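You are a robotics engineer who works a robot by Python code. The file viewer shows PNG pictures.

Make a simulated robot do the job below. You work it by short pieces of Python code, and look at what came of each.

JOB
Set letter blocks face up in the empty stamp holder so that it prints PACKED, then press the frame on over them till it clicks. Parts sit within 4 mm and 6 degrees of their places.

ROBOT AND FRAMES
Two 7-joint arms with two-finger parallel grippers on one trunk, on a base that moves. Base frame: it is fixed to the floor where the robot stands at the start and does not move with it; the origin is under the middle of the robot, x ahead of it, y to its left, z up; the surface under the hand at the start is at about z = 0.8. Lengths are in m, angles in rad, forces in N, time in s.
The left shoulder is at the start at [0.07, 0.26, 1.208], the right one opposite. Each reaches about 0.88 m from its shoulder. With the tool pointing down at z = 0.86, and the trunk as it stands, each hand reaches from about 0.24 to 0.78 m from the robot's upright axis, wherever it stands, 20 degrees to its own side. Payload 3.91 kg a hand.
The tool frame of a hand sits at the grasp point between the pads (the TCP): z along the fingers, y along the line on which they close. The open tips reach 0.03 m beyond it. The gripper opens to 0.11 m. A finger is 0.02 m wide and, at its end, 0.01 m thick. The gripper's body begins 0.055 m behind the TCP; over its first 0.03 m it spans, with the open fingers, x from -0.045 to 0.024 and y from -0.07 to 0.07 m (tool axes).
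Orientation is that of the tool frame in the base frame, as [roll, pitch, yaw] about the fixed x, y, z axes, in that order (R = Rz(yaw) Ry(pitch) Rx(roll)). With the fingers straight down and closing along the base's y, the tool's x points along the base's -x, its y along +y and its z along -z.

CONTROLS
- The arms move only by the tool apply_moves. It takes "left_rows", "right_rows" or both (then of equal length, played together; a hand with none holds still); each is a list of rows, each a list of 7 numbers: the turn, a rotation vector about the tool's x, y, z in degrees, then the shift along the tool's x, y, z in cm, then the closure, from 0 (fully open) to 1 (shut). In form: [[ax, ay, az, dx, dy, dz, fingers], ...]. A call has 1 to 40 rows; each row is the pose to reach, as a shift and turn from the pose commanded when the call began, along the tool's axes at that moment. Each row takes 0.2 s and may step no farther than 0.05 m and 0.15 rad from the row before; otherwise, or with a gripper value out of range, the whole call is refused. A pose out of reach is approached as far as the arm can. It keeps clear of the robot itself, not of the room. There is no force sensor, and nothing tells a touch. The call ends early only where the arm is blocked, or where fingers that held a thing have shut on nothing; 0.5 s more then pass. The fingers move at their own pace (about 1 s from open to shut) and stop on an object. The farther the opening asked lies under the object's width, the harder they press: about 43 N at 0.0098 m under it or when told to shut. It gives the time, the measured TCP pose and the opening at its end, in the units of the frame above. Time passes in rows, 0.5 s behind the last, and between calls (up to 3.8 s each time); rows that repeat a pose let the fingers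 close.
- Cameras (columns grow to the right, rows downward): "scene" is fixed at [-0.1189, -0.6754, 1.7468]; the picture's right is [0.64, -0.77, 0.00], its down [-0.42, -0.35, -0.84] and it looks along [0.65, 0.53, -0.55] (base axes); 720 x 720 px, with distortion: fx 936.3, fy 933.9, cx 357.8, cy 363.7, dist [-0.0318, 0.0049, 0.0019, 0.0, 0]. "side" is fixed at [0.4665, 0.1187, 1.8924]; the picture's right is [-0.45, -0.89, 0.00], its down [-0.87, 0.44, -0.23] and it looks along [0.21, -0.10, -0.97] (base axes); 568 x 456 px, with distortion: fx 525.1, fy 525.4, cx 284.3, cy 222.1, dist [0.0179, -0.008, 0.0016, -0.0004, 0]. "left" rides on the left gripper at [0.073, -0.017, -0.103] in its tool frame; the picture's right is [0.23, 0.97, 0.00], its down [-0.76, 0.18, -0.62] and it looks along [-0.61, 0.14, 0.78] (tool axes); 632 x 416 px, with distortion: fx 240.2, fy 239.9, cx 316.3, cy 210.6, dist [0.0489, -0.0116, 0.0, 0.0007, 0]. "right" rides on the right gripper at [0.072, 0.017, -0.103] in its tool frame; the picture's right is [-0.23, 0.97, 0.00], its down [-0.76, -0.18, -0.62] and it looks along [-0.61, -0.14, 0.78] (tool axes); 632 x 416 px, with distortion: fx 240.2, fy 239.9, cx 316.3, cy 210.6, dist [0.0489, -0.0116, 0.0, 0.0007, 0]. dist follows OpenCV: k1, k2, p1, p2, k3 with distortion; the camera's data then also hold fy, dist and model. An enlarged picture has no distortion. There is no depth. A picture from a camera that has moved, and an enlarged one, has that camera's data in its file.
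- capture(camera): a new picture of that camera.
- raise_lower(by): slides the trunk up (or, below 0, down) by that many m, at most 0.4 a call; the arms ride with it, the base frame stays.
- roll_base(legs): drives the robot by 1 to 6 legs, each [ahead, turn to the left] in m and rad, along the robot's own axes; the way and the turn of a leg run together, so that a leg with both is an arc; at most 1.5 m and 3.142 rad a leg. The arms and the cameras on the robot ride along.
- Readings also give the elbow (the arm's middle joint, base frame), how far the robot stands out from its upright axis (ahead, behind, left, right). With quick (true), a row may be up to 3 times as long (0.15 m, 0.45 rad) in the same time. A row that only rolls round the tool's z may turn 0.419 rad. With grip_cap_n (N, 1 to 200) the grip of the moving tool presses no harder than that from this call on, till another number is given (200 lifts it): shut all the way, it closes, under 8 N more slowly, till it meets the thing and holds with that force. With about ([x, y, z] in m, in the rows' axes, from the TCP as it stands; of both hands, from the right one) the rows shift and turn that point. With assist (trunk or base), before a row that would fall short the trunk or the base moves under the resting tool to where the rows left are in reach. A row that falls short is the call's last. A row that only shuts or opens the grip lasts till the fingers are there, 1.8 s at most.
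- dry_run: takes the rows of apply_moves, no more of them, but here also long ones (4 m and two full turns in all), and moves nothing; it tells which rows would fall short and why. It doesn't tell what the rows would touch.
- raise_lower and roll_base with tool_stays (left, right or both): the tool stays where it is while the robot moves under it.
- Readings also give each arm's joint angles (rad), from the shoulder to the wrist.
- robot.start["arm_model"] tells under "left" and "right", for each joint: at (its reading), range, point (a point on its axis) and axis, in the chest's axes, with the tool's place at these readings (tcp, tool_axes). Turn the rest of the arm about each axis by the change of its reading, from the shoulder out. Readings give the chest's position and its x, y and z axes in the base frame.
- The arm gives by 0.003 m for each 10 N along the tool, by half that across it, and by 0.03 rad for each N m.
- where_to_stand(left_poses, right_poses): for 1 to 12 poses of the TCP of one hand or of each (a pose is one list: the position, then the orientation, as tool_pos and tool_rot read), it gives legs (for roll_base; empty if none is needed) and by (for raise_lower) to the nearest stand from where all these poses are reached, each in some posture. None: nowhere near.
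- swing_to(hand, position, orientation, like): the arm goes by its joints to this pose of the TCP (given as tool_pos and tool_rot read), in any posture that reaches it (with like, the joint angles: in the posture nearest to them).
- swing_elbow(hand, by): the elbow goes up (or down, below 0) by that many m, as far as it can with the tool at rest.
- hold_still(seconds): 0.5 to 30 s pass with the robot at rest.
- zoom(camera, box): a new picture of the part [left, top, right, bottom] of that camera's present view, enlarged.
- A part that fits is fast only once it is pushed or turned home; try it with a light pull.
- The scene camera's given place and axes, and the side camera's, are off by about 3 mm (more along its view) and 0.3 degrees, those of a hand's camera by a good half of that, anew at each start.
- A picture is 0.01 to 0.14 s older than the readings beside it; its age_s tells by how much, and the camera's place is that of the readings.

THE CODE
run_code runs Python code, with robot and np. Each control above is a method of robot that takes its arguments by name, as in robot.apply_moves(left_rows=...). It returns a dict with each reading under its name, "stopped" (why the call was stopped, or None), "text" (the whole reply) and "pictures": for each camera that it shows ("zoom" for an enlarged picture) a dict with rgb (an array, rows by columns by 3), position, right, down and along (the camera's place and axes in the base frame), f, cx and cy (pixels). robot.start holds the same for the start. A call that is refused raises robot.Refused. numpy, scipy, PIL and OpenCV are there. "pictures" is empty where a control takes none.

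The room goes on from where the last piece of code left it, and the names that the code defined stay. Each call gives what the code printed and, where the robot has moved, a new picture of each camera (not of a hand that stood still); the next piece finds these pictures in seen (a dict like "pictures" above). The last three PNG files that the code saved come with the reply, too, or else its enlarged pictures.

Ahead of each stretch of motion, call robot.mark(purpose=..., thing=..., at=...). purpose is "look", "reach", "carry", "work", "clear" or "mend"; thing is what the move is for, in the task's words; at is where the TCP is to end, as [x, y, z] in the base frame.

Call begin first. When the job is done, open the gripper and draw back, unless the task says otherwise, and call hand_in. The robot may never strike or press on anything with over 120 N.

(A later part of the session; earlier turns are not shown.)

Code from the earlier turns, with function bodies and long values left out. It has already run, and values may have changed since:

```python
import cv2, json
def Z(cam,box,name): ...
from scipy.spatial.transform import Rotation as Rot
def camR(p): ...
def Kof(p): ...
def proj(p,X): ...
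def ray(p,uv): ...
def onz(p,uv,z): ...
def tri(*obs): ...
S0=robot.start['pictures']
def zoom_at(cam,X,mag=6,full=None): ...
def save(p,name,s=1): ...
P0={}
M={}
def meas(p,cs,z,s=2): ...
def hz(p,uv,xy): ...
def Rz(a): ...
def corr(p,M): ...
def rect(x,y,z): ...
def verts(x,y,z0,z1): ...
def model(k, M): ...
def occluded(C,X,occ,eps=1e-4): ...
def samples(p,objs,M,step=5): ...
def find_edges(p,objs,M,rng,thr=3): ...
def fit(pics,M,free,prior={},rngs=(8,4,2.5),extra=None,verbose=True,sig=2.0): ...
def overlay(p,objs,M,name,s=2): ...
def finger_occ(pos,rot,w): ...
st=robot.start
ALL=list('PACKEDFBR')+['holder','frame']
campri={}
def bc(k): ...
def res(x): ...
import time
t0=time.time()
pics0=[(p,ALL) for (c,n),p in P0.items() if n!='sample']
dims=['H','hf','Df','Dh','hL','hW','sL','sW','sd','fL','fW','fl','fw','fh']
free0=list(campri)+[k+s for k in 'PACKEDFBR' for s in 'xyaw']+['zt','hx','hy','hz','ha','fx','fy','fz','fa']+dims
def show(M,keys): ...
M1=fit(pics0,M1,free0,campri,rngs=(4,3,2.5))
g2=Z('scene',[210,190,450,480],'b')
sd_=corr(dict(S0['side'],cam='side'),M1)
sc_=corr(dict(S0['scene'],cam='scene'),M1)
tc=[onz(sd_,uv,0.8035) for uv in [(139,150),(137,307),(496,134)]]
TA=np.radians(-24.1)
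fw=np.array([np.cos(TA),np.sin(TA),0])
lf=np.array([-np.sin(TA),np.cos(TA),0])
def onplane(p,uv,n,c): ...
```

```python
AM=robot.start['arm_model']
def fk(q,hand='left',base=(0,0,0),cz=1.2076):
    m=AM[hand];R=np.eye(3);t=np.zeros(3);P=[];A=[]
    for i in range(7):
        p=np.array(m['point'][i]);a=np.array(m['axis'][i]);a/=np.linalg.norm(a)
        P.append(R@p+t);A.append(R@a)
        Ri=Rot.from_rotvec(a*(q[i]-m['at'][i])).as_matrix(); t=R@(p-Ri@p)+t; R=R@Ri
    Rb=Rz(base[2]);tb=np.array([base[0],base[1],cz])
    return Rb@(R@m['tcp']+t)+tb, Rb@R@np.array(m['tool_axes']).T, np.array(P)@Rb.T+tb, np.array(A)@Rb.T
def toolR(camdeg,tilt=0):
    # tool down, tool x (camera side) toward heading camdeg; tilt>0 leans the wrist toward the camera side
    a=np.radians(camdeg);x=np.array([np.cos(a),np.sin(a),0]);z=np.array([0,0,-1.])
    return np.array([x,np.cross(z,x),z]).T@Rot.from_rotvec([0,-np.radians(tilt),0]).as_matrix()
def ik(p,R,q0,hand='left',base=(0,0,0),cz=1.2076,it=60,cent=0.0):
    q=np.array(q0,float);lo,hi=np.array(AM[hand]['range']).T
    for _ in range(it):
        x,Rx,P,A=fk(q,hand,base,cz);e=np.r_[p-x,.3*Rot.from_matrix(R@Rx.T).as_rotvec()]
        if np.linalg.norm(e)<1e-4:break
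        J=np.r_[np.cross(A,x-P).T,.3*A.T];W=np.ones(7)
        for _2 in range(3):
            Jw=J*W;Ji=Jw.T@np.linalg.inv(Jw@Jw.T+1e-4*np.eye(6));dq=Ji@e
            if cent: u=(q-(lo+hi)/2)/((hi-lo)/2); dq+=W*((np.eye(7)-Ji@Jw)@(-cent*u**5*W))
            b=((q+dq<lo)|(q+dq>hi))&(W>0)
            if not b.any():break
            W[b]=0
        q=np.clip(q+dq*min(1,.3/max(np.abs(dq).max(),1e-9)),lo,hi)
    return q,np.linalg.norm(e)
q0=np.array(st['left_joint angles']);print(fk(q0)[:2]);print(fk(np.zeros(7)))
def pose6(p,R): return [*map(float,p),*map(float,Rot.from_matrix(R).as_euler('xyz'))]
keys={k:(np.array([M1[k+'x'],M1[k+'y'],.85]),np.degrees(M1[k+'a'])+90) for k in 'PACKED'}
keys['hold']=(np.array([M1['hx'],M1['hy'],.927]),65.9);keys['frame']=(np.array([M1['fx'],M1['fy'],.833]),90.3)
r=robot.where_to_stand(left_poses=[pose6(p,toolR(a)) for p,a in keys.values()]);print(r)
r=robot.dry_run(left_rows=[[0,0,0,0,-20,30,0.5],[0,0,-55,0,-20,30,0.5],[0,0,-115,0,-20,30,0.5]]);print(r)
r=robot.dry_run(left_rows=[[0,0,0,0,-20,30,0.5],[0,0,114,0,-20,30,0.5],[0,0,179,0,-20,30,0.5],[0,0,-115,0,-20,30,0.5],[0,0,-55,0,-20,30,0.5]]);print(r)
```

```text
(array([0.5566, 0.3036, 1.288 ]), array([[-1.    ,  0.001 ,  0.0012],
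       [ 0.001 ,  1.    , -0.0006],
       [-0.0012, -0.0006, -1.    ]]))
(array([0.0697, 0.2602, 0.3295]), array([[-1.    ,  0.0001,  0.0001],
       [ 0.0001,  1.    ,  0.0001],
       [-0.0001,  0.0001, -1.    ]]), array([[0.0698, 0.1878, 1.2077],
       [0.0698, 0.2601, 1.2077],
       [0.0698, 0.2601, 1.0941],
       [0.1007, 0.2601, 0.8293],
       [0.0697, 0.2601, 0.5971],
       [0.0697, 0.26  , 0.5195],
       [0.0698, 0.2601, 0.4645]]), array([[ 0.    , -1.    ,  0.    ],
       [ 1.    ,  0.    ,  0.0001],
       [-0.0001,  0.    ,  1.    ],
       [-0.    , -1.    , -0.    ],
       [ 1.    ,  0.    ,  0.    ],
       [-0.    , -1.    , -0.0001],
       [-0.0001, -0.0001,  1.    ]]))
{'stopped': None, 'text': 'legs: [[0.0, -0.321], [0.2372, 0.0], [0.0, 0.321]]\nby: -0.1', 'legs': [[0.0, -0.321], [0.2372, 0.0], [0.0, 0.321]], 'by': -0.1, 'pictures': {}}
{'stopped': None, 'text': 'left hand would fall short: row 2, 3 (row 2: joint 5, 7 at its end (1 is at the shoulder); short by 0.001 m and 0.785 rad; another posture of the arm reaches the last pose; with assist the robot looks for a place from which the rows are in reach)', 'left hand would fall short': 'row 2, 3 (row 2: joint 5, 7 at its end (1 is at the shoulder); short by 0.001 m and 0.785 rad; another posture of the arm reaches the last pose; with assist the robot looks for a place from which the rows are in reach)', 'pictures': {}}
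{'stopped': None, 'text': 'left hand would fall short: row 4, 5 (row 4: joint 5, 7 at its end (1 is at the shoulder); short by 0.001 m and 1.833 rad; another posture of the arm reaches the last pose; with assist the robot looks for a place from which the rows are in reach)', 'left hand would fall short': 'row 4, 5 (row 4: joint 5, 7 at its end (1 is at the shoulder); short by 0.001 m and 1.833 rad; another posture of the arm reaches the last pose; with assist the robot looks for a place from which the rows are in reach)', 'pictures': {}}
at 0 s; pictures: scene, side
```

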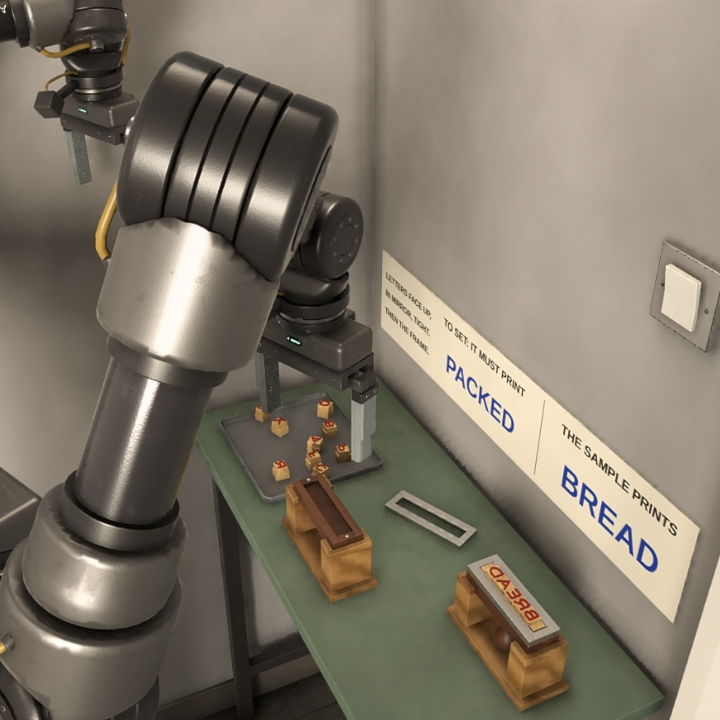

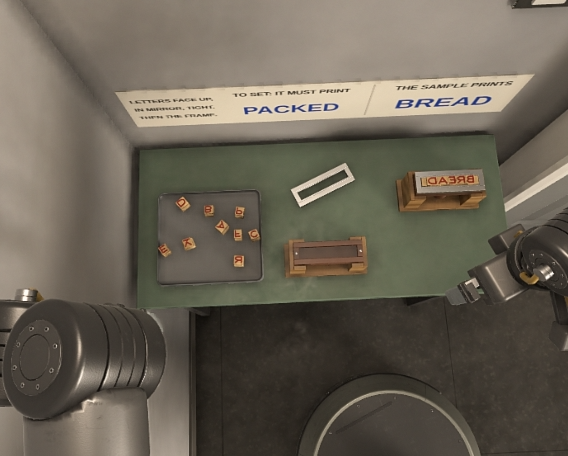

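```python
import copy
def nullpath(p,R,q,hand,base,cz,free7=True):
    rg=copy.deepcopy(AM[hand]['range'])
    if free7: AM[hand]['range'][6]=[-20,20]
    q,e=ik(p,R,q,hand,base,cz,it=150);out=[]
    if e<1e-3:
        lo,hi=np.array(AM[hand]['range']).T
        for sgn in(-1,1):
            qq=q.copy();prev=None;L=[]
            for _ in range(80):
                x,Rx,P,A=fk(qq,hand,base,cz);J=np.r_[np.cross(A,x-P).T,A.T];n=np.linalg.svd(J)[2][-1]
                if prev is None: n*=sgn*np.sign(n[0])
                elif n@prev<0:n=-n
                prev=n;qn=qq+.1*n
                if (qn<lo).any() or (qn>hi).any():break
                qq,e=ik(p,R,qn,hand,base,cz);L.append(qq)
            out=L[::-1]+[q] if sgn<0 else out+L
    AM[hand]['range']=rg
    return out
for base,cz in [((.2,-.045,np.radians(-24)),1.2076),((.2,-.045,np.radians(-24)),1.05)]:
  print(base,cz)
  for k in ['C','E','D','hold','frame']:
    p,a=keys[k];L=nullpath(p,toolR(180),q0,'left',base,cz)
    print(k,round(a),len(L))
    for q in [L[int(i)] for i in np.linspace(0,len(L)-1,5)] if L else []:
        el=fk(q,'left',base,cz)[2][3];print('   ',q.round(2),'elbow',round(el@fw,2),round(el@lf,2),round(el[2],2),'cam range',round(180-np.degrees(q[6]+3)),round(180+np.degrees(3-q[6])))
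```

```text
(0.2, -0.045, np.float64(-0.4188790204786391)) 1.2076
C 267 0
E -81 18
    [ 1.05  1.3  -1.25  1.92 -1.44 -0.19  2.57] elbow 0.39 0.66 1.15 cam range -139 204
    [ 1.28  1.31 -1.56  1.93 -1.35 -0.16  2.59] elbow 0.39 0.66 1.17 cam range -140 204
    [ 1.52  1.3  -1.86  1.94 -1.26 -0.13  2.61] elbow 0.4 0.66 1.19 cam range -141 203
    [ 1.75  1.27 -2.17  1.95 -1.15 -0.1   2.63] elbow 0.41 0.65 1.21 cam range -142 201
    [ 2.    1.19 -2.55  1.96 -0.97 -0.06  2.67] elbow 0.42 0.65 1.25 cam range -145 199
D -74 16
    [ 1.27  1.04 -1.43  1.62 -1.46 -0.16  2.55] elbow 0.48 0.61 1.15 cam range -138 206
    [ 1.41  1.04 -1.66  1.64 -1.35 -0.09  2.58] elbow 0.48 0.61 1.17 cam range -140 204
    [ 1.6   1.02 -1.96  1.66 -1.2  -0.02  2.63] elbow 0.49 0.61 1.2 cam range -142 201
    [ 1.77  0.96 -2.26  1.69 -1.03  0.05  2.69] elbow 0.5 0.6 1.23 cam range -146 198
    [ 1.91  0.88 -2.55  1.71 -0.84  0.12  2.77] elbow 0.52 0.58 1.27 cam range -150 193
hold 66 0
frame 90 15
    [ 1.39  0.38 -1.67  1.62 -1.41 -0.17  3.22] elbow 0.63 0.41 1.14 cam range -176 167
    [ 1.5   0.36 -1.87  1.65 -1.26 -0.09  3.27] elbow 0.63 0.41 1.17 cam range -179 164
    [ 1.65  0.3  -2.13  1.68 -1.03  0.01  3.36] elbow 0.64 0.39 1.22 cam range -184 160
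    [ 1.74  0.23 -2.32  1.71 -0.85  0.08  3.43] elbow 0.64 0.37 1.25 cam range -188 156
    [ 1.84  0.12 -2.55  1.73 -0.6   0.14  3.53] elbow 0.64 0.33 1.29 cam range -194 150
(0.2, -0.045, np.float64(-0.4188790204786391)) 1.05
C 267 0
E -81 3
    [ 2.42  1.25 -2.41  2.07 -1.44  0.2   2.72] elbow 0.38 0.65 1.14 cam range -148 196
    [ 2.42  1.25 -2.41  2.07 -1.44  0.2   2.72] elbow 0.38 0.65 1.14 cam range -148 196
    [ 2.47  1.23 -2.49  2.07 -1.4   0.21  2.72] elbow 0.38 0.65 1.15 cam range -148 196
    [ 2.47  1.23 -2.49  2.07 -1.4   0.21  2.72] elbow 0.38 0.65 1.15 cam range -148 196
    [ 2.52  1.21 -2.56  2.08 -1.36  0.22  2.73] elbow 0.38 0.65 1.16 cam range -148 196
D -74 7
    [ 2.05  1.02 -2.08  1.77 -1.44  0.22  2.69] elbow 0.47 0.61 1.14 cam range -146 198
    [ 2.1   1.01 -2.15  1.78 -1.39  0.24  2.7 ] elbow 0.47 0.61 1.15 cam range -147 197
    [ 2.18  0.97 -2.3   1.79 -1.3   0.28  2.72] elbow 0.47 0.6 1.17 cam range -148 196
    [ 2.22  0.95 -2.37  1.8  -1.25  0.29  2.73] elbow 0.47 0.6 1.17 cam range -149 195
    [ 2.29  0.91 -2.51  1.81 -1.15  0.33  2.76] elbow 0.47 0.59 1.19 cam range -150 194
hold 66 0
frame 90 14
    [ 1.79  0.39 -1.74  1.79 -1.45  0.18  3.38] elbow 0.62 0.42 1.12 cam range -186 158
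    [ 1.9   0.37 -1.93  1.82 -1.27  0.24  3.42] elbow 0.62 0.41 1.16 cam range -188 156
    [ 2.01  0.32 -2.12  1.84 -1.08  0.3   3.47] elbow 0.61 0.4 1.19 cam range -190 153
    [ 2.11  0.26 -2.3   1.86 -0.89  0.35  3.52] elbow 0.6 0.38 1.22 cam range -193 150
    [ 2.22  0.15 -2.53  1.88 -0.62  0.4   3.6 ] elbow 0.59 0.34 1.26 cam range -198 146
at 0 s; pictures: none, as the robot has not moved
```

```python
# fast analytic-ish chain from the zero pose
def mkchain(hand):
    x,R,P,A=fk(np.zeros(7),hand,(0,0,0),0.);return x,R,P,A
CH={h:mkchain(h) for h in('left','right')}
def rodr(a,t):
    K=np.array([[0,-a[2],a[1]],[a[2],0,-a[0]],[-a[1],a[0],0]]);return np.eye(3)+np.sin(t)*K+(1-np.cos(t))*K@K
def fk(q,hand='left',base=(0,0,0),cz=1.2076):
    x0,R0,P0_,A0=CH[hand];R=Rz(base[2]);t=np.array([base[0],base[1],cz]);P=np.empty((7,3));A=np.empty((7,3))
    for i in range(7):
        P[i]=R@P0_[i]+t;A[i]=R@A0[i];R=R@rodr(A0[i],q[i]);t=P[i]-R@P0_[i]
    return R@x0+t,R@R0,P,A
def swivel(P):
    n=P[5]-P[1];n/=np.linalg.norm(n);e=P[3]-P[1];l=np.cross([0,0,1],n);l/=np.linalg.norm(l);u=np.cross(n,l)
    return np.degrees(np.arctan2(e@l,e@u))%360
def allsol(p,R,base,cz,hand='left',n=60):
    rg=copy.deepcopy(AM[hand]['range']);lo,hi=np.array(rg).T;AM[hand]['range'][6]=[-20,20];out=[];rs=np.random.RandomState(0)
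    for _ in range(n):
        q,e=ik(p,R,rs.uniform(lo,hi),hand,base,cz,it=40)
        if e<1e-3: q[6]=(q[6]+np.pi)%(2*np.pi)-np.pi;P=fk(q,hand,base,cz)[2];out.append((swivel(P),q,P[3]))
    AM[hand]['range']=rg;return sorted(out,key=lambda a:a[0])
def B_(f,l,h): X=f*fw+l*lf;return (X[0],X[1],np.radians(h))
t0=time.time()
for base,cz in [(B_(.12,-.04,-35),1.2076),(B_(.12,-.04,-35),1.38)]:
  print(base,cz)
  for k in ['C','E','D','hold','frame']:
    p,a=keys[k];L=allsol(p,toolR(a),base,cz);print(k,round(a),len(L));last=-99
    for s,q,el in L:
        if s-last>14: last=s;print('   ',round(s),q.round(2),'elbow',round(el@fw,2),round(el@lf,2),round(el[2],2))
print(time.time()-t0)
```

```text
(np.float64(0.09320688285270974), np.float64(-0.0855130223350879), np.float64(-0.6108652381980153)) 1.2076
C 267 12
    14 [-1.    2.45 -0.07  1.98 -0.29  0.04 -1.67] elbow 0.54 0.39 1.34
    28 [-1.02  2.25  0.18  1.97 -0.59  0.01 -1.75] elbow 0.51 0.44 1.31
    45 [ 1.98  1.09 -2.56  1.95 -0.92 -0.04 -1.84] elbow 0.48 0.49 1.26
    60 [ 1.6   1.22 -1.96  1.92 -1.22 -0.12 -1.91] elbow 0.46 0.51 1.2
    313 [ 1.73  0.01  2.16  1.94  0.97 -0.05 -1.34] elbow 0.61 0.16 1.25
    335 [ 1.95  0.21  2.5   1.97  0.52  0.02 -1.45] elbow 0.6 0.23 1.32
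E -81 18
    17 [-0.8   2.09 -0.29  1.65 -0.4   0.28 -1.96] elbow 0.45 0.5 1.31
    39 [-0.75  1.84  0.05  1.6  -0.85  0.17 -2.17] elbow 0.4 0.54 1.26
    53 [ 2.09  1.46 -2.54  1.56 -1.12  0.06 -2.29] elbow 0.37 0.56 1.22
    286 [ 1.4   0.39  1.73  1.48  1.46 -0.15 -1.12] elbow 0.6 0.31 1.15
    302 [ 1.58  0.43  1.94  1.54  1.2   0.02 -1.22] elbow 0.6 0.32 1.2
    334 [ 1.94  0.61  2.32  1.63  0.6   0.25 -1.49] elbow 0.56 0.38 1.29
    351 [ 2.12  0.77  2.53  1.66  0.2   0.3  -1.68] elbow 0.52 0.43 1.32
D -74 12
    10 [-1.09  2.31 -0.13  1.42 -0.26  0.46 -1.62] elbow 0.52 0.44 1.3
    38 [ 1.89  1.12 -2.56  1.33 -0.92  0.29 -2.02] elbow 0.48 0.49 1.24
    63 [ 1.31  1.22 -1.53  1.2  -1.35 -0.01 -2.28] elbow 0.45 0.51 1.17
    295 [ 1.47  0.33  1.78  1.19  1.37 -0.03 -0.65] elbow 0.61 0.29 1.16
    310 [ 1.6   0.37  2.01  1.27  1.15  0.16 -0.78] elbow 0.61 0.3 1.21
    324 [ 1.75  0.44  2.24  1.34  0.86  0.31 -0.95] elbow 0.6 0.32 1.25
    342 [ 1.91  0.56  2.53  1.4   0.45  0.44 -1.2 ] elbow 0.57 0.36 1.29
hold 66 3
    33 [-0.95  2.5   0.46  2.36 -0.74 -0.07  1.59] elbow 0.54 0.36 1.37
    331 [ 2.12 -0.25  2.52  2.36  0.65 -0.08  1.53] elbow 0.55 0.07 1.38
frame 90 4
    64 [ 1.47  0.74 -1.79  1.54 -1.28 -0.07  1.42] elbow 0.57 0.37 1.17
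    317 [ 1.71 -0.27  2.27  1.61  0.91  0.11  2.43] elbow 0.59 0.06 1.24
(np.float64(0.09320688285270974), np.float64(-0.0855130223350879), np.float64(-0.6108652381980153)) 1.38
C 267 24
    30 [ 1.43  0.9  -2.52  1.59 -0.51 -0.1  -1.92] elbow 0.53 0.44 1.32
    55 [ 1.01  1.05 -1.72  1.54 -0.91 -0.25 -2.17] elbow 0.47 0.48 1.26
    70 [ 0.68  1.04 -1.18  1.5  -1.11 -0.38 -2.3 ] elbow 0.44 0.48 1.22
    85 [ 0.45  0.96 -0.74  1.46 -1.29 -0.52 -2.42] elbow 0.41 0.47 1.18
    173 [ 0.12  0.19  0.29  1.56  0.74 -1.79  1.08] elbow 0.33 0.27 1.02
    190 [ 0.27  0.03  0.94  1.52 -0.98 -1.81  2.17] elbow 0.36 0.21 1.02
    284 [ 1.11 -0.08  1.88  1.48  1.19 -0.43 -0.84] elbow 0.57 0.14 1.2
    302 [ 1.28  0.01  2.18  1.53  0.95 -0.27 -0.99] elbow 0.59 0.16 1.25
    319 [ 1.41  0.14  2.47  1.57  0.69 -0.15 -1.16] elbow 0.61 0.2 1.3
E -81 27
    22 [ 1.33  1.16 -2.49  1.24 -0.44  0.2  -2.11] elbow 0.46 0.5 1.32
    40 [ 0.9   1.24 -1.71  1.19 -0.77  0.07 -2.38] elbow 0.42 0.52 1.28
    56 [ 0.5   1.21 -1.04  1.12 -0.99 -0.08 -2.59] elbow 0.39 0.52 1.25
    71 [ 0.27  1.11 -0.53  1.06 -1.16 -0.28 -2.76] elbow 0.37 0.51 1.21
    88 [ 0.17  0.99 -0.13  1.   -1.3  -0.51 -2.94] elbow 0.36 0.5 1.18
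    165 [ 0.26  0.48  1.04  1.03 -1.24 -1.57  2.46] elbow 0.37 0.38 1.07
    179 [ 0.23  0.32  0.97  1.27 -0.21 -1.66  1.54] elbow 0.36 0.32 1.04
    258 [ 0.84  0.36  1.53  0.96  1.38 -0.72 -0.47] elbow 0.52 0.31 1.15
    278 [ 0.99  0.4   1.84  1.02  1.25 -0.43 -0.66] elbow 0.54 0.32 1.19
    314 [ 1.28  0.56  2.42  1.17  0.85  0.02 -1.08] elbow 0.56 0.36 1.27
D -74 31
    18 [ 1.3   0.91 -2.49  0.94 -0.47  0.4  -1.88] elbow 0.52 0.44 1.29
    33 [ 1.12  0.96 -1.97  0.84 -0.79  0.27 -2.21] elbow 0.5 0.45 1.26
    50 [ 0.88  0.94 -1.29  0.68 -1.08 -0.01 -2.58] elbow 0.48 0.45 1.23
    65 [ 0.74  0.89 -0.8   0.58 -1.19 -0.31 -2.82] elbow 0.48 0.44 1.21
    96 [ 0.58  0.8  -0.12  0.55 -1.21 -0.79  3.14] elbow 0.46 0.43 1.17
    137 [ 0.46  0.64  0.47  0.68 -1.07 -1.25  2.77] elbow 0.44 0.41 1.13
    155 [ 0.43  0.55  0.65  0.79 -0.9  -1.41  2.53] elbow 0.43 0.38 1.11
    177 [ 0.41  0.4   0.72  0.98 -0.17 -1.55  1.82] elbow 0.42 0.34 1.08
    192 [ 0.5   0.37  0.64  0.91  0.6  -1.51  1.14] elbow 0.45 0.32 1.09
    263 [ 0.88  0.39  1.23  0.55  1.21 -0.81  0.22] elbow 0.53 0.32 1.17
    281 [ 0.96  0.41  1.5   0.55  1.22 -0.55  0.05] elbow 0.54 0.33 1.19
    303 [ 1.08  0.45  1.93  0.62  1.14 -0.15 -0.24] elbow 0.55 0.34 1.22
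    318 [ 1.2   0.49  2.3   0.76  0.96  0.14 -0.53] elbow 0.56 0.34 1.24
hold 66 8
    48 [ 1.47  0.79 -2.24  2.04 -0.91 -0.38  1.34] elbow 0.56 0.4 1.33
    73 [ 1.01  0.89 -1.5   2.01 -1.37 -0.47  1.25] elbow 0.51 0.43 1.24
    317 [ 1.54 -0.34  2.37  2.05  0.83 -0.36  1.76] elbow 0.57 0.03 1.35
frame 90 19
    39 [ 1.3   0.51 -2.25  1.18 -0.73  0.06  1.39] elbow 0.59 0.3 1.27
    77 [ 0.94  0.58 -1.34  1.03 -1.17 -0.36  0.93] elbow 0.54 0.33 1.19
    96 [ 0.79  0.54 -0.91  0.97 -1.3  -0.63  0.74] elbow 0.52 0.32 1.15
    133 [ 0.58  0.36 -0.18  0.93 -1.38 -1.16  0.36] elbow 0.48 0.29 1.1
    149 [ 0.53  0.27  0.06  0.96 -1.32 -1.36  0.16] elbow 0.46 0.26 1.08
    169 [ 0.44  0.15  0.29  1.1  -0.99 -1.56 -0.29] elbow 0.43 0.23 1.06
    322 [ 1.35 -0.14  2.39  1.18  0.71  0.07  2.58] elbow 0.59 0.1 1.27
5.168748617172241
at 0 s; pictures: none, as the robot has not moved
```

```python
def tcp_for(tip,R): return np.asarray(tip)-.03*R[:,2]
KP={}
for k,t in zip('PACKED',[0,0,0,0,10,0]):
    R=toolR(keys[k][1],t);KP[k]=(tcp_for([M1[k+'x'],M1[k+'y'],.82],R),R)
hc=np.array([M1['hx'],M1['hy'],.927])
KP['h0']=(hc-.05*lf,toolR(65.9));KP['h1up']=(hc+.05*lf+[0,0,.05],toolR(65.9));KP['Cup']=(KP['C'][0]+[0,0,.12],KP['C'][1]);KP['Eup']=(KP['E'][0]+[0,0,.04],KP['E'][1]);KP['frame']=(keys['frame'][0],toolR(90))
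seed=np.array([1.2,.9,-2.1,1.4,-.8,0,0])
for f,l,h,cz in [(.14,-.04,-40,1.36),(.12,-.045,-45,1.36),(.15,-.08,-40,1.36),(.17,-.10,-35,1.36),(.14,-.07,-50,1.36),(.13,-.05,-45,1.40)]:
    base=B_(f,l,h);sh=fk(seed,'left',base,cz)[2][1];print((f,l,h,cz),'shoulder',round(sh@fw,3),round(sh@lf,3))
    for k in ['K','E','Eup','D','Cup','h0','h1up','frame']:
        L=nullpath(*KP[k],seed,'left',base,cz)
        if not L: print('  ',k,'none');continue
        PP=[fk(q,'left',base,cz)[2] for q in L];sw=np.array([swivel(P) for P in PP]);i=np.abs(sw-45).argmin()
        print('  ',k,'swivel',sw.min().round(),sw.max().round(),'max elbow lf',round(max(P[3]@lf for P in PP),3),L[i].round(2))
```

```text
(0.14, -0.04, -40, 1.36) shoulder 0.278 0.191
   K swivel 27.0 96.0 max elbow lf 0.531 [ 0.52  1.39 -1.29  1.47 -0.81 -0.09  2.22]
   E swivel 22.0 88.0 max elbow lf 0.523 [ 0.5   1.34 -1.2   1.34 -0.98 -0.17 -2.35]
   Eup swivel 30.0 77.0 max elbow lf 0.534 [ 0.72  1.43 -1.41  1.45 -1.02 -0.15 -2.28]
   D swivel 23.0 190.0 max elbow lf 0.486 [ 0.9   1.21 -1.57  1.07 -0.9   0.08 -2.27]
   Cup swivel 47.0 74.0 max elbow lf 0.52 [ 1.91  1.29 -2.54  2.01 -0.94 -0.17 -1.88]
   h0 swivel 37.0 70.0 max elbow lf 0.386 [ 1.52  0.74 -2.31  2.21 -0.93 -0.46  1.6 ]
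   h1up swivel 40.0 68.0 max elbow lf 0.482 [ 1.75  1.1  -2.41  2.31 -0.98 -0.37  1.33]
   frame swivel 30.0 100.0 max elbow lf 0.363 [ 1.31  0.72 -2.17  1.42 -0.78 -0.09  1.43]
(0.12, -0.045, -45, 1.36) shoulder 0.278 0.173
   K swivel 24.0 96.0 max elbow lf 0.514 [-0.08  1.4  -0.65  1.41 -0.82 -0.06  2.15]
   E swivel 19.0 92.0 max elbow lf 0.506 [ 0.1   1.37 -0.8   1.28 -0.97 -0.13 -2.4 ]
   Eup swivel 30.0 81.0 max elbow lf 0.517 [-0.03  1.46 -0.64  1.39 -1.01 -0.12 -2.34]
   D swivel 18.0 194.0 max elbow lf 0.467 [ 0.67  1.26 -1.3   0.99 -0.93  0.1  -2.35]
   Cup swivel 52.0 74.0 max elbow lf 0.508 [ 1.95  1.46 -2.51  1.97 -1.03 -0.17 -1.97]
   h0 swivel 36.0 71.0 max elbow lf 0.387 [ 1.53  0.88 -2.32  2.21 -0.91 -0.46  1.54]
   h1up swivel 45.0 68.0 max elbow lf 0.478 [ 1.83  1.25 -2.49  2.29 -0.98 -0.36  1.26]
   frame swivel 29.0 101.0 max elbow lf 0.357 [ 1.27  0.84 -2.11  1.42 -0.79 -0.09  1.38]
(0.15, -0.08, -40, 1.36) shoulder 0.288 0.151
   K swivel 24.0 96.0 max elbow lf 0.496 [ 0.2   1.4  -0.93  1.37 -0.83 -0.04  2.09]
   E swivel 19.0 96.0 max elbow lf 0.488 [ 0.3   1.35 -0.98  1.23 -0.98 -0.13 -2.49]
   Eup swivel 29.0 81.0 max elbow lf 0.499 [ 0.37  1.45 -1.04  1.35 -1.01 -0.11 -2.41]
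   D swivel 19.0 201.0 max elbow lf 0.45 [ 0.75  1.21 -1.34  0.93 -0.96  0.1  -2.45]
   Cup swivel 50.0 75.0 max elbow lf 0.496 [ 1.96  1.42 -2.54  1.97 -1.01 -0.16 -2.03]
   h0 swivel 35.0 70.0 max elbow lf 0.388 [ 1.48  0.89 -2.27  2.24 -0.96 -0.49  1.49]
   h1up swivel 45.0 67.0 max elbow lf 0.473 [ 1.83  1.24 -2.5   2.3  -0.97 -0.36  1.18]
   frame swivel 29.0 101.0 max elbow lf 0.354 [ 1.28  0.82 -2.12  1.45 -0.79 -0.11  1.34]
(0.17, -0.1, -35, 1.36) shoulder 0.288 0.142
   K swivel 25.0 100.0 max elbow lf 0.487 [ 0.61  1.36 -1.35  1.34 -0.83 -0.02  2.06]
   E swivel 19.0 105.0 max elbow lf 0.479 [ 0.62  1.31 -1.31  1.19 -0.98 -0.11 -2.52]
   Eup swivel 27.0 80.0 max elbow lf 0.49 [ 0.79  1.39 -1.45  1.31 -1.02 -0.1  -2.45]
   D swivel 19.0 211.0 max elbow lf 0.439 [ 0.88  1.14 -1.47  0.88 -0.98  0.11 -2.5 ]
   Cup swivel 48.0 74.0 max elbow lf 0.489 [ 1.92  1.33 -2.54  1.95 -0.96 -0.14 -2.05]
   h0 swivel 35.0 71.0 max elbow lf 0.388 [ 1.49  0.84 -2.27  2.24 -0.96 -0.49  1.45]
   h1up swivel 44.0 68.0 max elbow lf 0.469 [ 1.78  1.19 -2.43  2.29 -0.99 -0.35  1.14]
   frame swivel 29.0 101.0 max elbow lf 0.35 [ 1.32  0.75 -2.2   1.45 -0.76 -0.09  1.34]
(0.14, -0.07, -50, 1.36) shoulder 0.316 0.133
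   K swivel 19.0 98.0 max elbow lf 0.488 [-0.9   1.29  0.2   1.39 -0.84 -0.05  2.02]
   E swivel 13.0 100.0 max elbow lf 0.481 [-0.73  1.31  0.05  1.26 -0.95 -0.13 -2.52]
   Eup swivel 2.0 359.0 max elbow lf 0.482 [ 1.6   1.67 -2.54  1.42 -0.77  0.   -2.31]
   D swivel 15.0 185.0 max elbow lf 0.449 [ 0.01  1.34 -0.64  1.01 -0.92  0.11 -2.44]
   Cup swivel 2.0 359.0 max elbow lf 0.491 [ 0.69  1.71 -1.36  2.02 -0.91 -0.17 -2.06]
   h0 none
   h1up none
   frame swivel 29.0 97.0 max elbow lf 0.361 [ 1.21  1.05 -2.07  1.56 -0.75 -0.16  1.35]
(0.13, -0.05, -45, 1.4) shoulder 0.288 0.168
   K swivel 14.0 118.0 max elbow lf 0.5 [-0.03  1.33 -0.75  1.3  -0.76 -0.05  2.09]
   E swivel 9.0 178.0 max elbow lf 0.491 [ 0.04  1.27 -0.72  1.15 -0.94 -0.16 -2.5 ]
   Eup swivel 19.0 92.0 max elbow lf 0.505 [-0.05  1.37 -0.64  1.29 -0.97 -0.15 -2.42]
   D swivel 11.0 224.0 max elbow lf 0.448 [ 0.51  1.16 -1.1   0.83 -0.93  0.08 -2.49]
   Cup swivel 45.0 77.0 max elbow lf 0.503 [ 1.77  1.42 -2.5   1.92 -0.86 -0.2  -2.  ]
   h0 swivel 34.0 76.0 max elbow lf 0.389 [ 1.37  0.89 -2.26  2.13 -0.86 -0.52  1.45]
   h1up swivel 40.0 71.0 max elbow lf 0.475 [ 1.54  1.27 -2.29  2.22 -0.93 -0.44  1.17]
   frame swivel 26.0 234.0 max elbow lf 0.346 [ 1.14  0.82 -2.03  1.32 -0.75 -0.11  1.31]
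at 0 s; pictures: none, as the robot has not moved
```

```python
def TR(r,h='left'): return np.array(r[h+'_tool_pos']),Rot.from_euler('xyz',r[h+'_tool_rot']).as_matrix()
tp,tR=TR(st);print(st['left_tool_pos'],st['left_tool_rot'],st['left_gripper_width'])
print((S0['left']['position']-tp)@tR, tR.T@camR(S0['left']))
F0={}
for nm,cam,s in [('a','left',-1),('b','left',1),('c','scene',1)]:
    p=zoom_at(cam,tp+tR@[0,s*.055,.02],6,S0[cam]);F0[nm]=p
    k=2 if cam=='left' else 1.5
    im=cv2.resize(p['rgb'],None,fx=k,fy=k,interpolation=cv2.INTER_CUBIC)
    for q,col in((p,(255,0,0)),(corr(p,M1),(0,255,255))):
        for x in(-.01,.01):
            for z in np.arange(.03,-.02,-.005):
                u=(proj(q,tp+tR@[x,s*.055,z])[0]+.5)*k-.5;cv2.circle(im,(int(round(u[0])),int(round(u[1]))),2,col,-1)
    save(im,nm)
```

```text
[0.5573, 0.3037, 1.2882] [-3.14, 0.001, -3.141] 0.1101
[ 0.0725 -0.0161 -0.1031] [[ 0.2278 -0.7623 -0.6058]
 [ 0.9737  0.1779  0.1423]
 [-0.0007 -0.6223  0.7828]]
at 0 s; pictures: a.png, b.png, c.png
```

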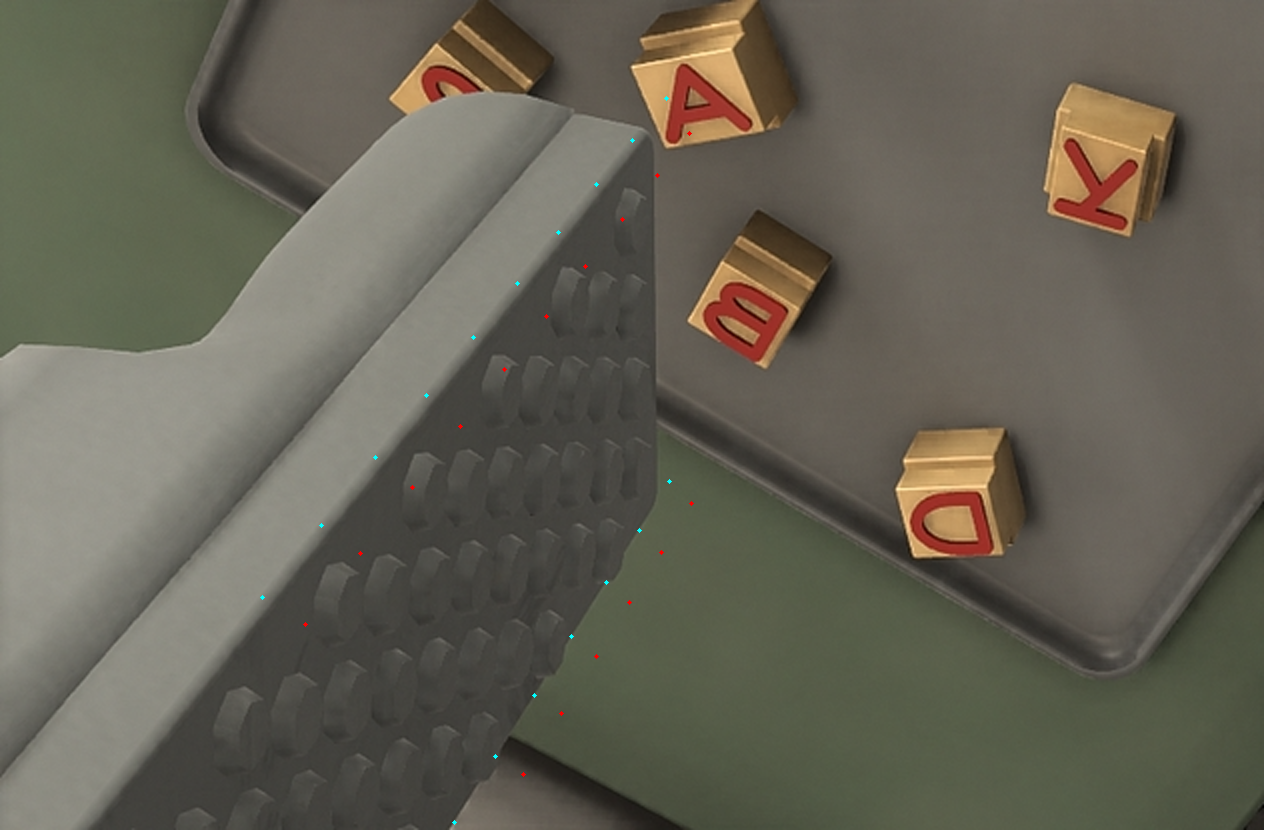

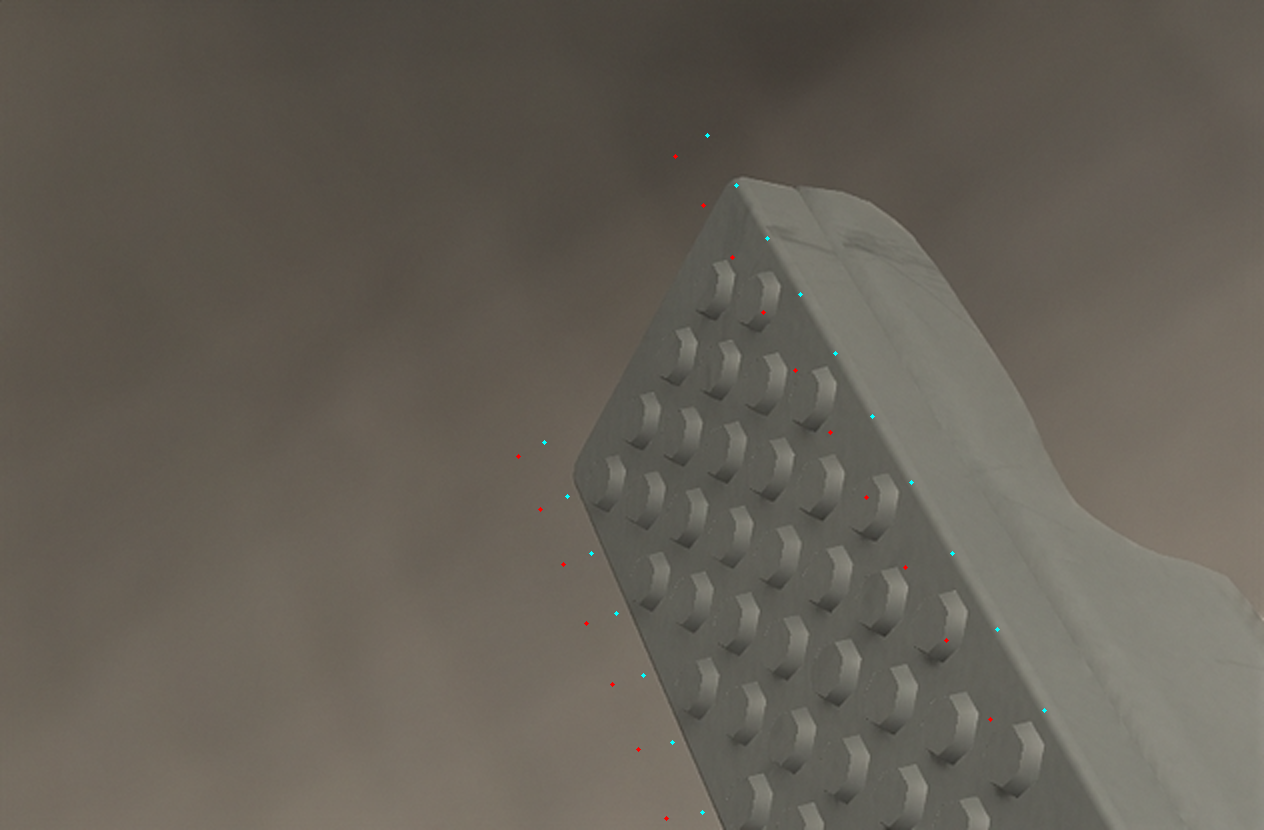

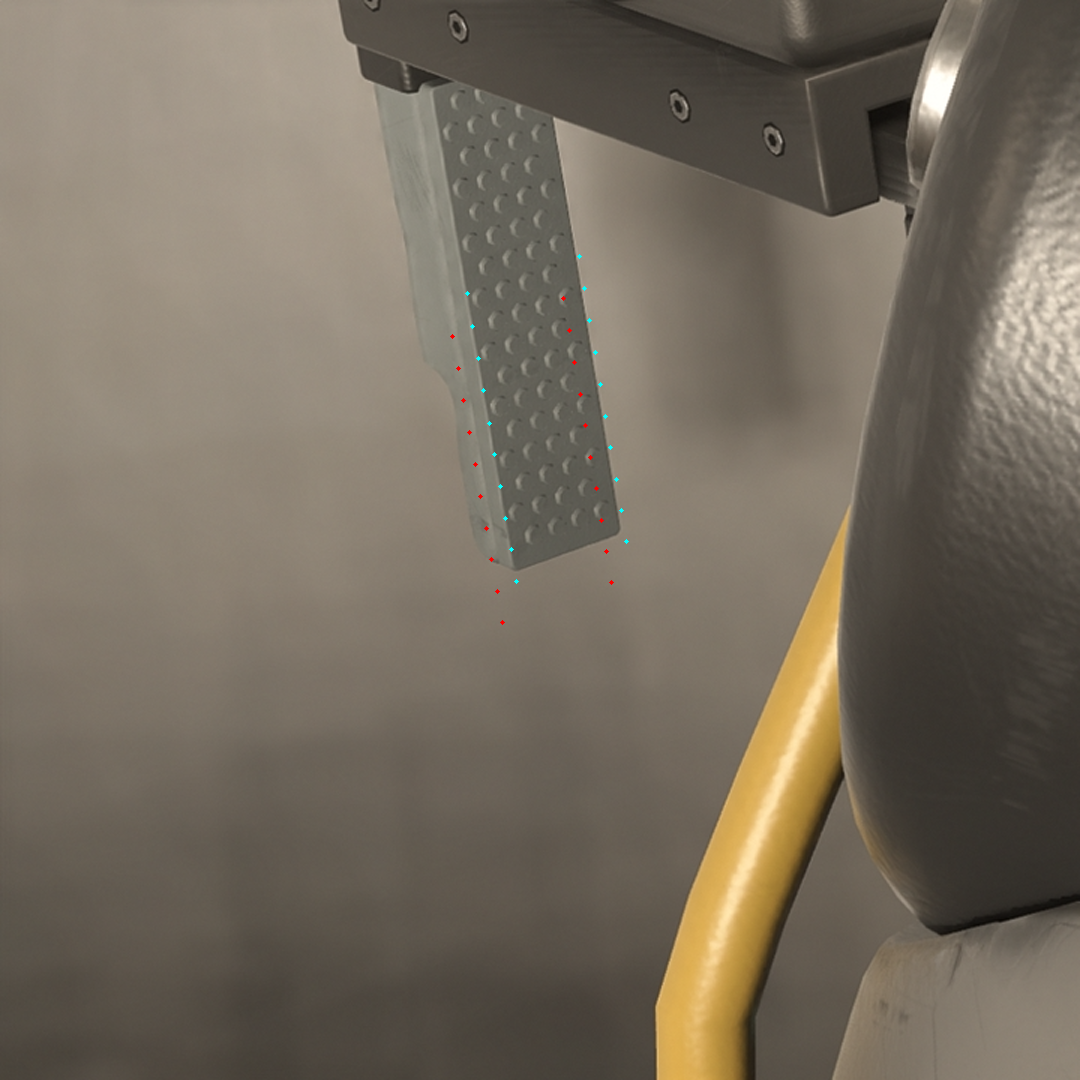

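```python
MOUNT={'left':(np.array([.0727,-.017,-.1031]),None),'right':(np.array([.0718,.0169,-.1032]),None)}
for h,s in(('left',1),('right',-1)):
    r_=np.array([s*.228,.9737,0]);r_/=np.linalg.norm(r_);hz_=np.array([-.9737,s*.228,0]);hz_/=np.linalg.norm(hz_)
    an=np.arcsin(.6228 if h=='left' else .6245);al=hz_*np.sin(an)+np.array([0,0,1])*np.cos(an)
    MOUNT[h]=(MOUNT[h][0],np.array([r_,np.cross(al,r_),al]).T)
def tool_from_cam(p,h='left'):
    R=camR(p)@MOUNT[h][1].T; return np.array(p['position'])-R@MOUNT[h][0],R
GP={'g:L0':(*tool_from_cam(S0['left']),.11),'g:R0':(*tool_from_cam(S0['right'],'right'),.11)}
_model0=model
def model(k,M):
    if k.startswith('g:'):
        o,R,w=GP[k];w=w+M.get(k+'_w',0);x,z,y=M['gx'],M['gz'],w/2+M['gy'];E=[];B=[]
        for s in(-1,1):
            E+=[((-x,s*y,z),(x,s*y,z)),((x,s*y,z),(x,s*y,-.03)),((-x,s*y,z),(-x,s*y,-.03)),((x,s*y,z),(x,s*(y+.003),z))]
            B.append(((-x,min(s*y,s*(y+.009)),-.055),(x,max(s*y,s*(y+.009)),z)))
            B.append(((-x-.001,min(s*(y+.004),s*(y+.014)),-.055),(x+.001,max(s*(y+.004),s*(y+.014)),-.003)))
        B.append(((-.045,-.07,-.085),(.025,.07,-.054)))
        return o,R,np.array(E),np.array(B)
    return _model0(k,M)
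M1.update(gx=.0096,gy=.0005,gz=.027)
tpr,tRr=TR(st,'right')
for nm,cam,s in [('d','right',-1),('e','right',1),('f','scene',1)]: F0[nm]=zoom_at(cam,tpr+tRr@[0,s*.055,.02],6,S0[cam])
picsF=[(F0[n],['g:L0']) for n in 'abc']+[(F0[n],['g:R0']) for n in 'def']
M2=fit(picsF,M1,['gx','gy','gz']+[f'{c}{i}' for c in('left','right','scene') for i in range(6)],{k:(M1[k],.001) for k in campri},rngs=(10,5,3))
show(M2,['gx','gy','gz']+[f'{c}{i}' for c in('left','right','scene') for i in range(6)])
save(np.vstack([np.hstack([overlay(F0[n],[g],M2,None,1) for n in ns]) for ns,g in(('ab','g:L0'),('de','g:R0'))]),'a')
save(np.hstack([overlay(F0['c'],['g:L0'],M2,None,1),overlay(F0['f'],['g:R0'],M2,None,1)]),'b')
```

```text
n 627 rms 0.47
gx=9.76±0.03 gy=0.75±0.18 gz=28.91±0.77 left0=-0.13±0.12 left1=-0.43±0.45 left2=3.61±0.54 left3=-1.55±0.80 left4=1.93±0.79 left5=-0.34±0.46 right0=-0.88±0.15 right1=-1.81±0.46 right2=-3.53±0.55 right3=0.01±0.94 right4=-0.38±0.92 right5=1.08±0.95 scene0=0.99±0.52 scene1=-3.48±0.65 scene2=3.48±0.73 scene3=-4.71±0.69 scene4=-2.38±0.55 scene5=-7.60±0.50
at 0 s; pictures: a.png, b.png
```

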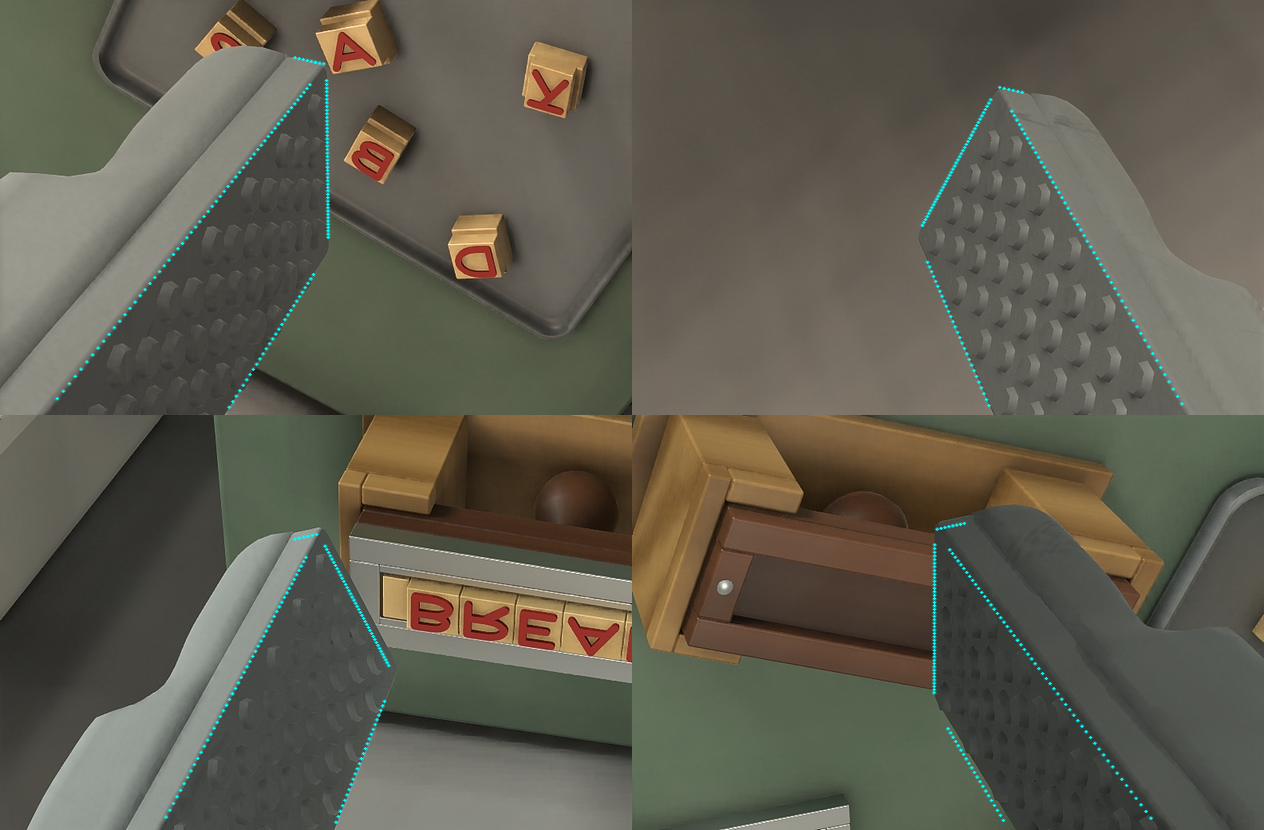

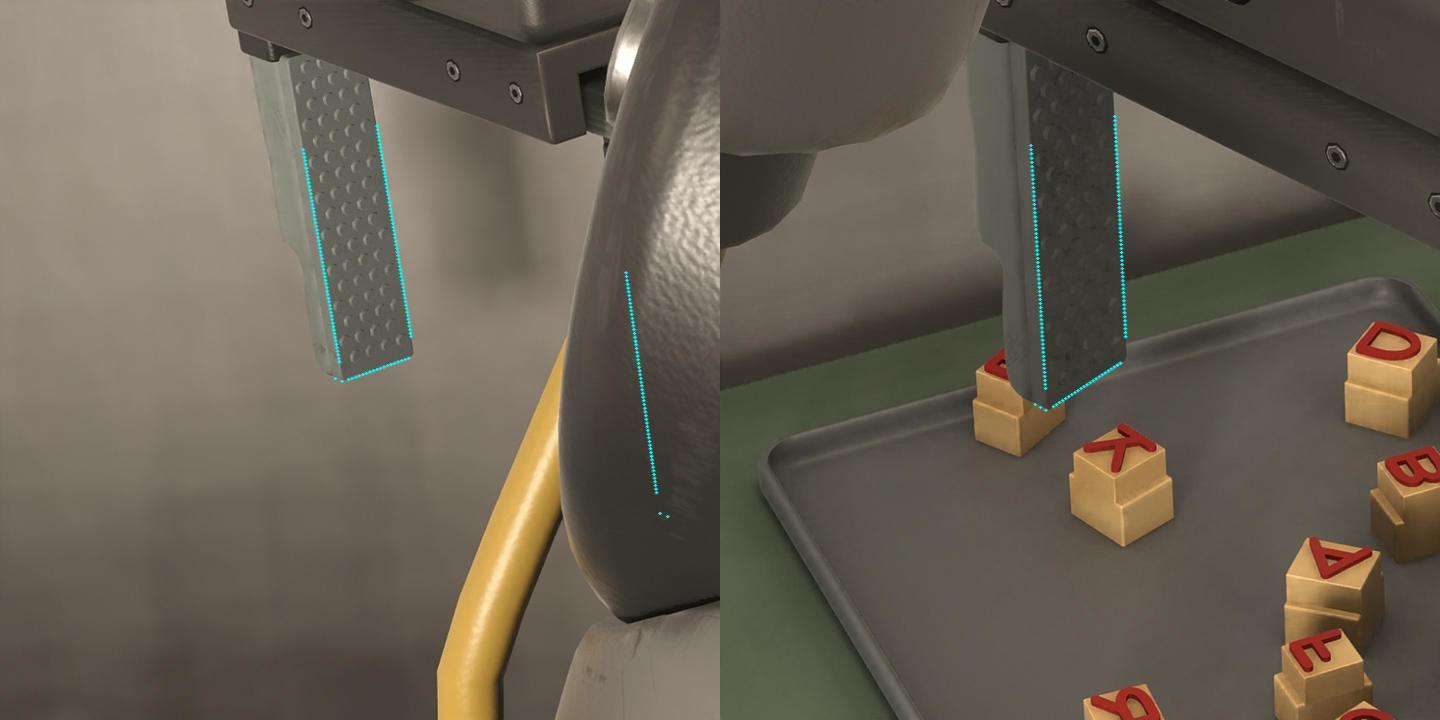

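```python
gpri={'gz':(.0297,.0005),'gx':(.0098,.0003),'gy':(.0007,.0005)}
M1.update({k:M2[k] for k in gpri})
M2=fit(picsF,M1,['gx','gy','gz']+[f'{c}{i}' for c in('left','right','scene') for i in range(6)],{**{k:(M1[k],.0003) for k in campri},**gpri},rngs=(10,5,3))
M2=fit(pics0+picsF,M2,free0+list(gpri),{**campri,**gpri},rngs=(6,4,2.5));show(M2,free0+list(gpri))
# simulate
def tbl(X): return np.array([X@fw,X@lf,X[2]]).round(3)
b1=(0,0,np.radians(-52));q=q0.copy();p,R,_,_=fk(q,'left',b1);print('after turn',tbl(p))
for cz in np.linspace(1.2076,1.37,6):
    q,e=ik(p,R,q,'left',b1,cz,cent=.02);print(round(cz,3),q.round(2),round(e,4),tbl(fk(q,'left',b1,cz)[2][3]))
Q=Rz(b1[2])@[.38,.45,1.02];Rq=toolR(234.6-17-15)
for t in np.linspace(0,1,8):
    Rt=R@Rot.from_rotvec(t*Rot.from_matrix(R.T@Rq).as_rotvec()).as_matrix()
    q,e=ik(p+t*(Q-p),Rt,q,'left',b1,1.37,cent=.02);print(q.round(2),round(e,4),tbl(fk(q,'left',b1,1.37)[2][3]))
for b in [B_(.16,-.085,-52),B_(.16,-.085,-35)]:
    x,_,P,_=fk(q,'left',b,1.37);xr,_,Pr,_=fk(st['right_joint angles'],'right',b,1.37);print(tbl(x),tbl(P[3]),'right',tbl(xr),tbl(Pr[3]),tbl(Pr[1]))
r_=Z('right',[0,0,260,260],'a')
```

```text
n 739 rms 0.68
n 7134 rms 0.42
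side0=-3.03±1.12 side1=0.09±0.92 side2=-1.70±0.65 side3=0.54±1.01 side4=1.58±1.04 side5=-2.41±0.35 scene0=1.51±0.46 scene1=-3.57±0.67 scene2=3.52±0.88 scene3=-5.51±0.57 scene4=-2.90±0.51 scene5=-6.90±0.39 left0=-0.16±0.08 left1=-0.91±0.29 left2=4.12±0.48 left3=-1.95±0.64 left4=2.08±0.51 left5=-1.21±0.25 right0=-1.35±0.09 right1=-1.18±0.30 right2=-3.61±0.49 right3=0.47±0.65 right4=0.89±0.55 right5=0.29±0.36 Px=756.40±0.49 Py=78.81±0.22 Pa=144.54° Pw=17.01±0.24 Ax=744.30±0.47 Ay=126.33±0.20 Aa=-156.50° Aw=20.79±0.10 Cx=698.24±0.44 Cy=73.79±0.20 Ca=176.93° Cw=17.70±0.12 Kx=743.45±0.47 Ky=203.95±0.21 Ka=86.00° Kw=18.40±0.15 Ex=754.05±0.50 Ey=253.61±0.24 Ea=-171.49° Ew=15.75±0.15 Dx=828.21±0.55 Dy=179.62±0.22 Da=-164.17° Dw=19.75±0.12 Fx=714.43±0.45 Fy=103.17±0.20 Fa=156.79° Fw=14.74±0.15 Bx=789.01±0.51 By=135.55±0.21 Ba=155.68° Bw=17.35±0.13 Rx=664.37±0.41 Ry=125.89±0.20 Ra=-28.15° Rw=17.82±0.15 zt=804.91±0.76 hx=588.29±0.34 hy=-37.22±0.18 hz=888.70±0.64 ha=-23.99° fx=733.21±0.48 fy=-108.11±0.26 fz=809.98±0.75 fa=0.46° H=22.17±0.08 hf=13.38±0.10 Df=21.63±0.06 Dh=16.97±0.06 hL=134.19±0.12 hW=43.55±0.08 sL=113.37±0.14 sW=23.56±0.06 sd=7.44±0.10 fL=134.53±0.14 fW=43.75±0.08 fl=115.19±0.19 fw=18.91±0.08 fh=8.62±0.10 gz=29.64±0.45 gx=9.76±0.03 gy=0.77±0.14
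after turn [0.634 0.008 1.288]
1.208 [ 2.53  0.22 -2.56  1.19 -1.46  1.08  2.1 ] 0.0 [0.422 0.148 1.499]
1.24 [ 2.49  0.32 -2.43  1.3  -1.43  0.94  2.23] 0.0 [0.441 0.173 1.518]
1.273 [ 2.45  0.39 -2.36  1.4  -1.38  0.84  2.34] 0.0001 [0.458 0.19  1.535]
1.305 [ 2.4   0.44 -2.31  1.48 -1.34  0.76  2.42] 0.0 [0.472 0.202 1.552]
1.338 [ 2.35  0.48 -2.29  1.55 -1.3   0.68  2.49] 0.0 [0.486 0.21  1.567]
1.37 [ 2.29  0.51 -2.27  1.6  -1.26  0.61  2.54] 0.0 [0.498 0.214 1.582]
[ 2.29  0.51 -2.27  1.6  -1.26  0.61  2.54] 0.0 [0.498 0.214 1.582]
[ 2.25  0.62 -2.24  1.74 -1.25  0.49  2.77] 0.0 [0.509 0.252 1.558]
[ 2.2   0.73 -2.22  1.86 -1.25  0.38  2.99] 0.0 [0.516 0.285 1.531]
[ 2.12  0.84 -2.23  1.84 -1.25  0.33  2.99] 0.0341 [0.52  0.321 1.496]
[ 2.02  0.98 -2.19  1.83 -1.25  0.26  2.99] 0.0631 [0.515 0.362 1.454]
[ 1.84  1.14 -2.05  1.81 -1.25  0.16  2.99] 0.0862 [0.498 0.407 1.404]
[ 1.51  1.28 -1.76  1.79 -1.25  0.06  2.99] 0.1029 [0.469 0.447 1.356]
[ 1.51  1.39 -1.76  1.76 -1.25  0.1   2.99] 0.1261 [0.442 0.475 1.359]
[0.759 0.199 1.037] [0.602 0.39  1.359] right [ 0.454 -0.435  1.371] [ 0.196 -0.461  1.719] [ 0.1   -0.348  1.37 ]
[0.65  0.362 1.037] [0.443 0.499 1.359] right [ 0.543 -0.334  1.371] [ 0.304 -0.434  1.719] [ 0.179 -0.354  1.37 ]
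a (415, 632, 3) {'position': array([ 0.3527, -0.1542,  1.313 ]), 'right': array([0.2288, 0.9735, 0.0008]), 'down': array([ 0.7599, -0.1791,  0.6249]), 'along': array([ 0.6086, -0.1423, -0.7807]), 'f': 392.7, 'cx': 512.3, 'cy': 334.3, 'age_s': 0.079}
at 0 s; pictures: a.png
```

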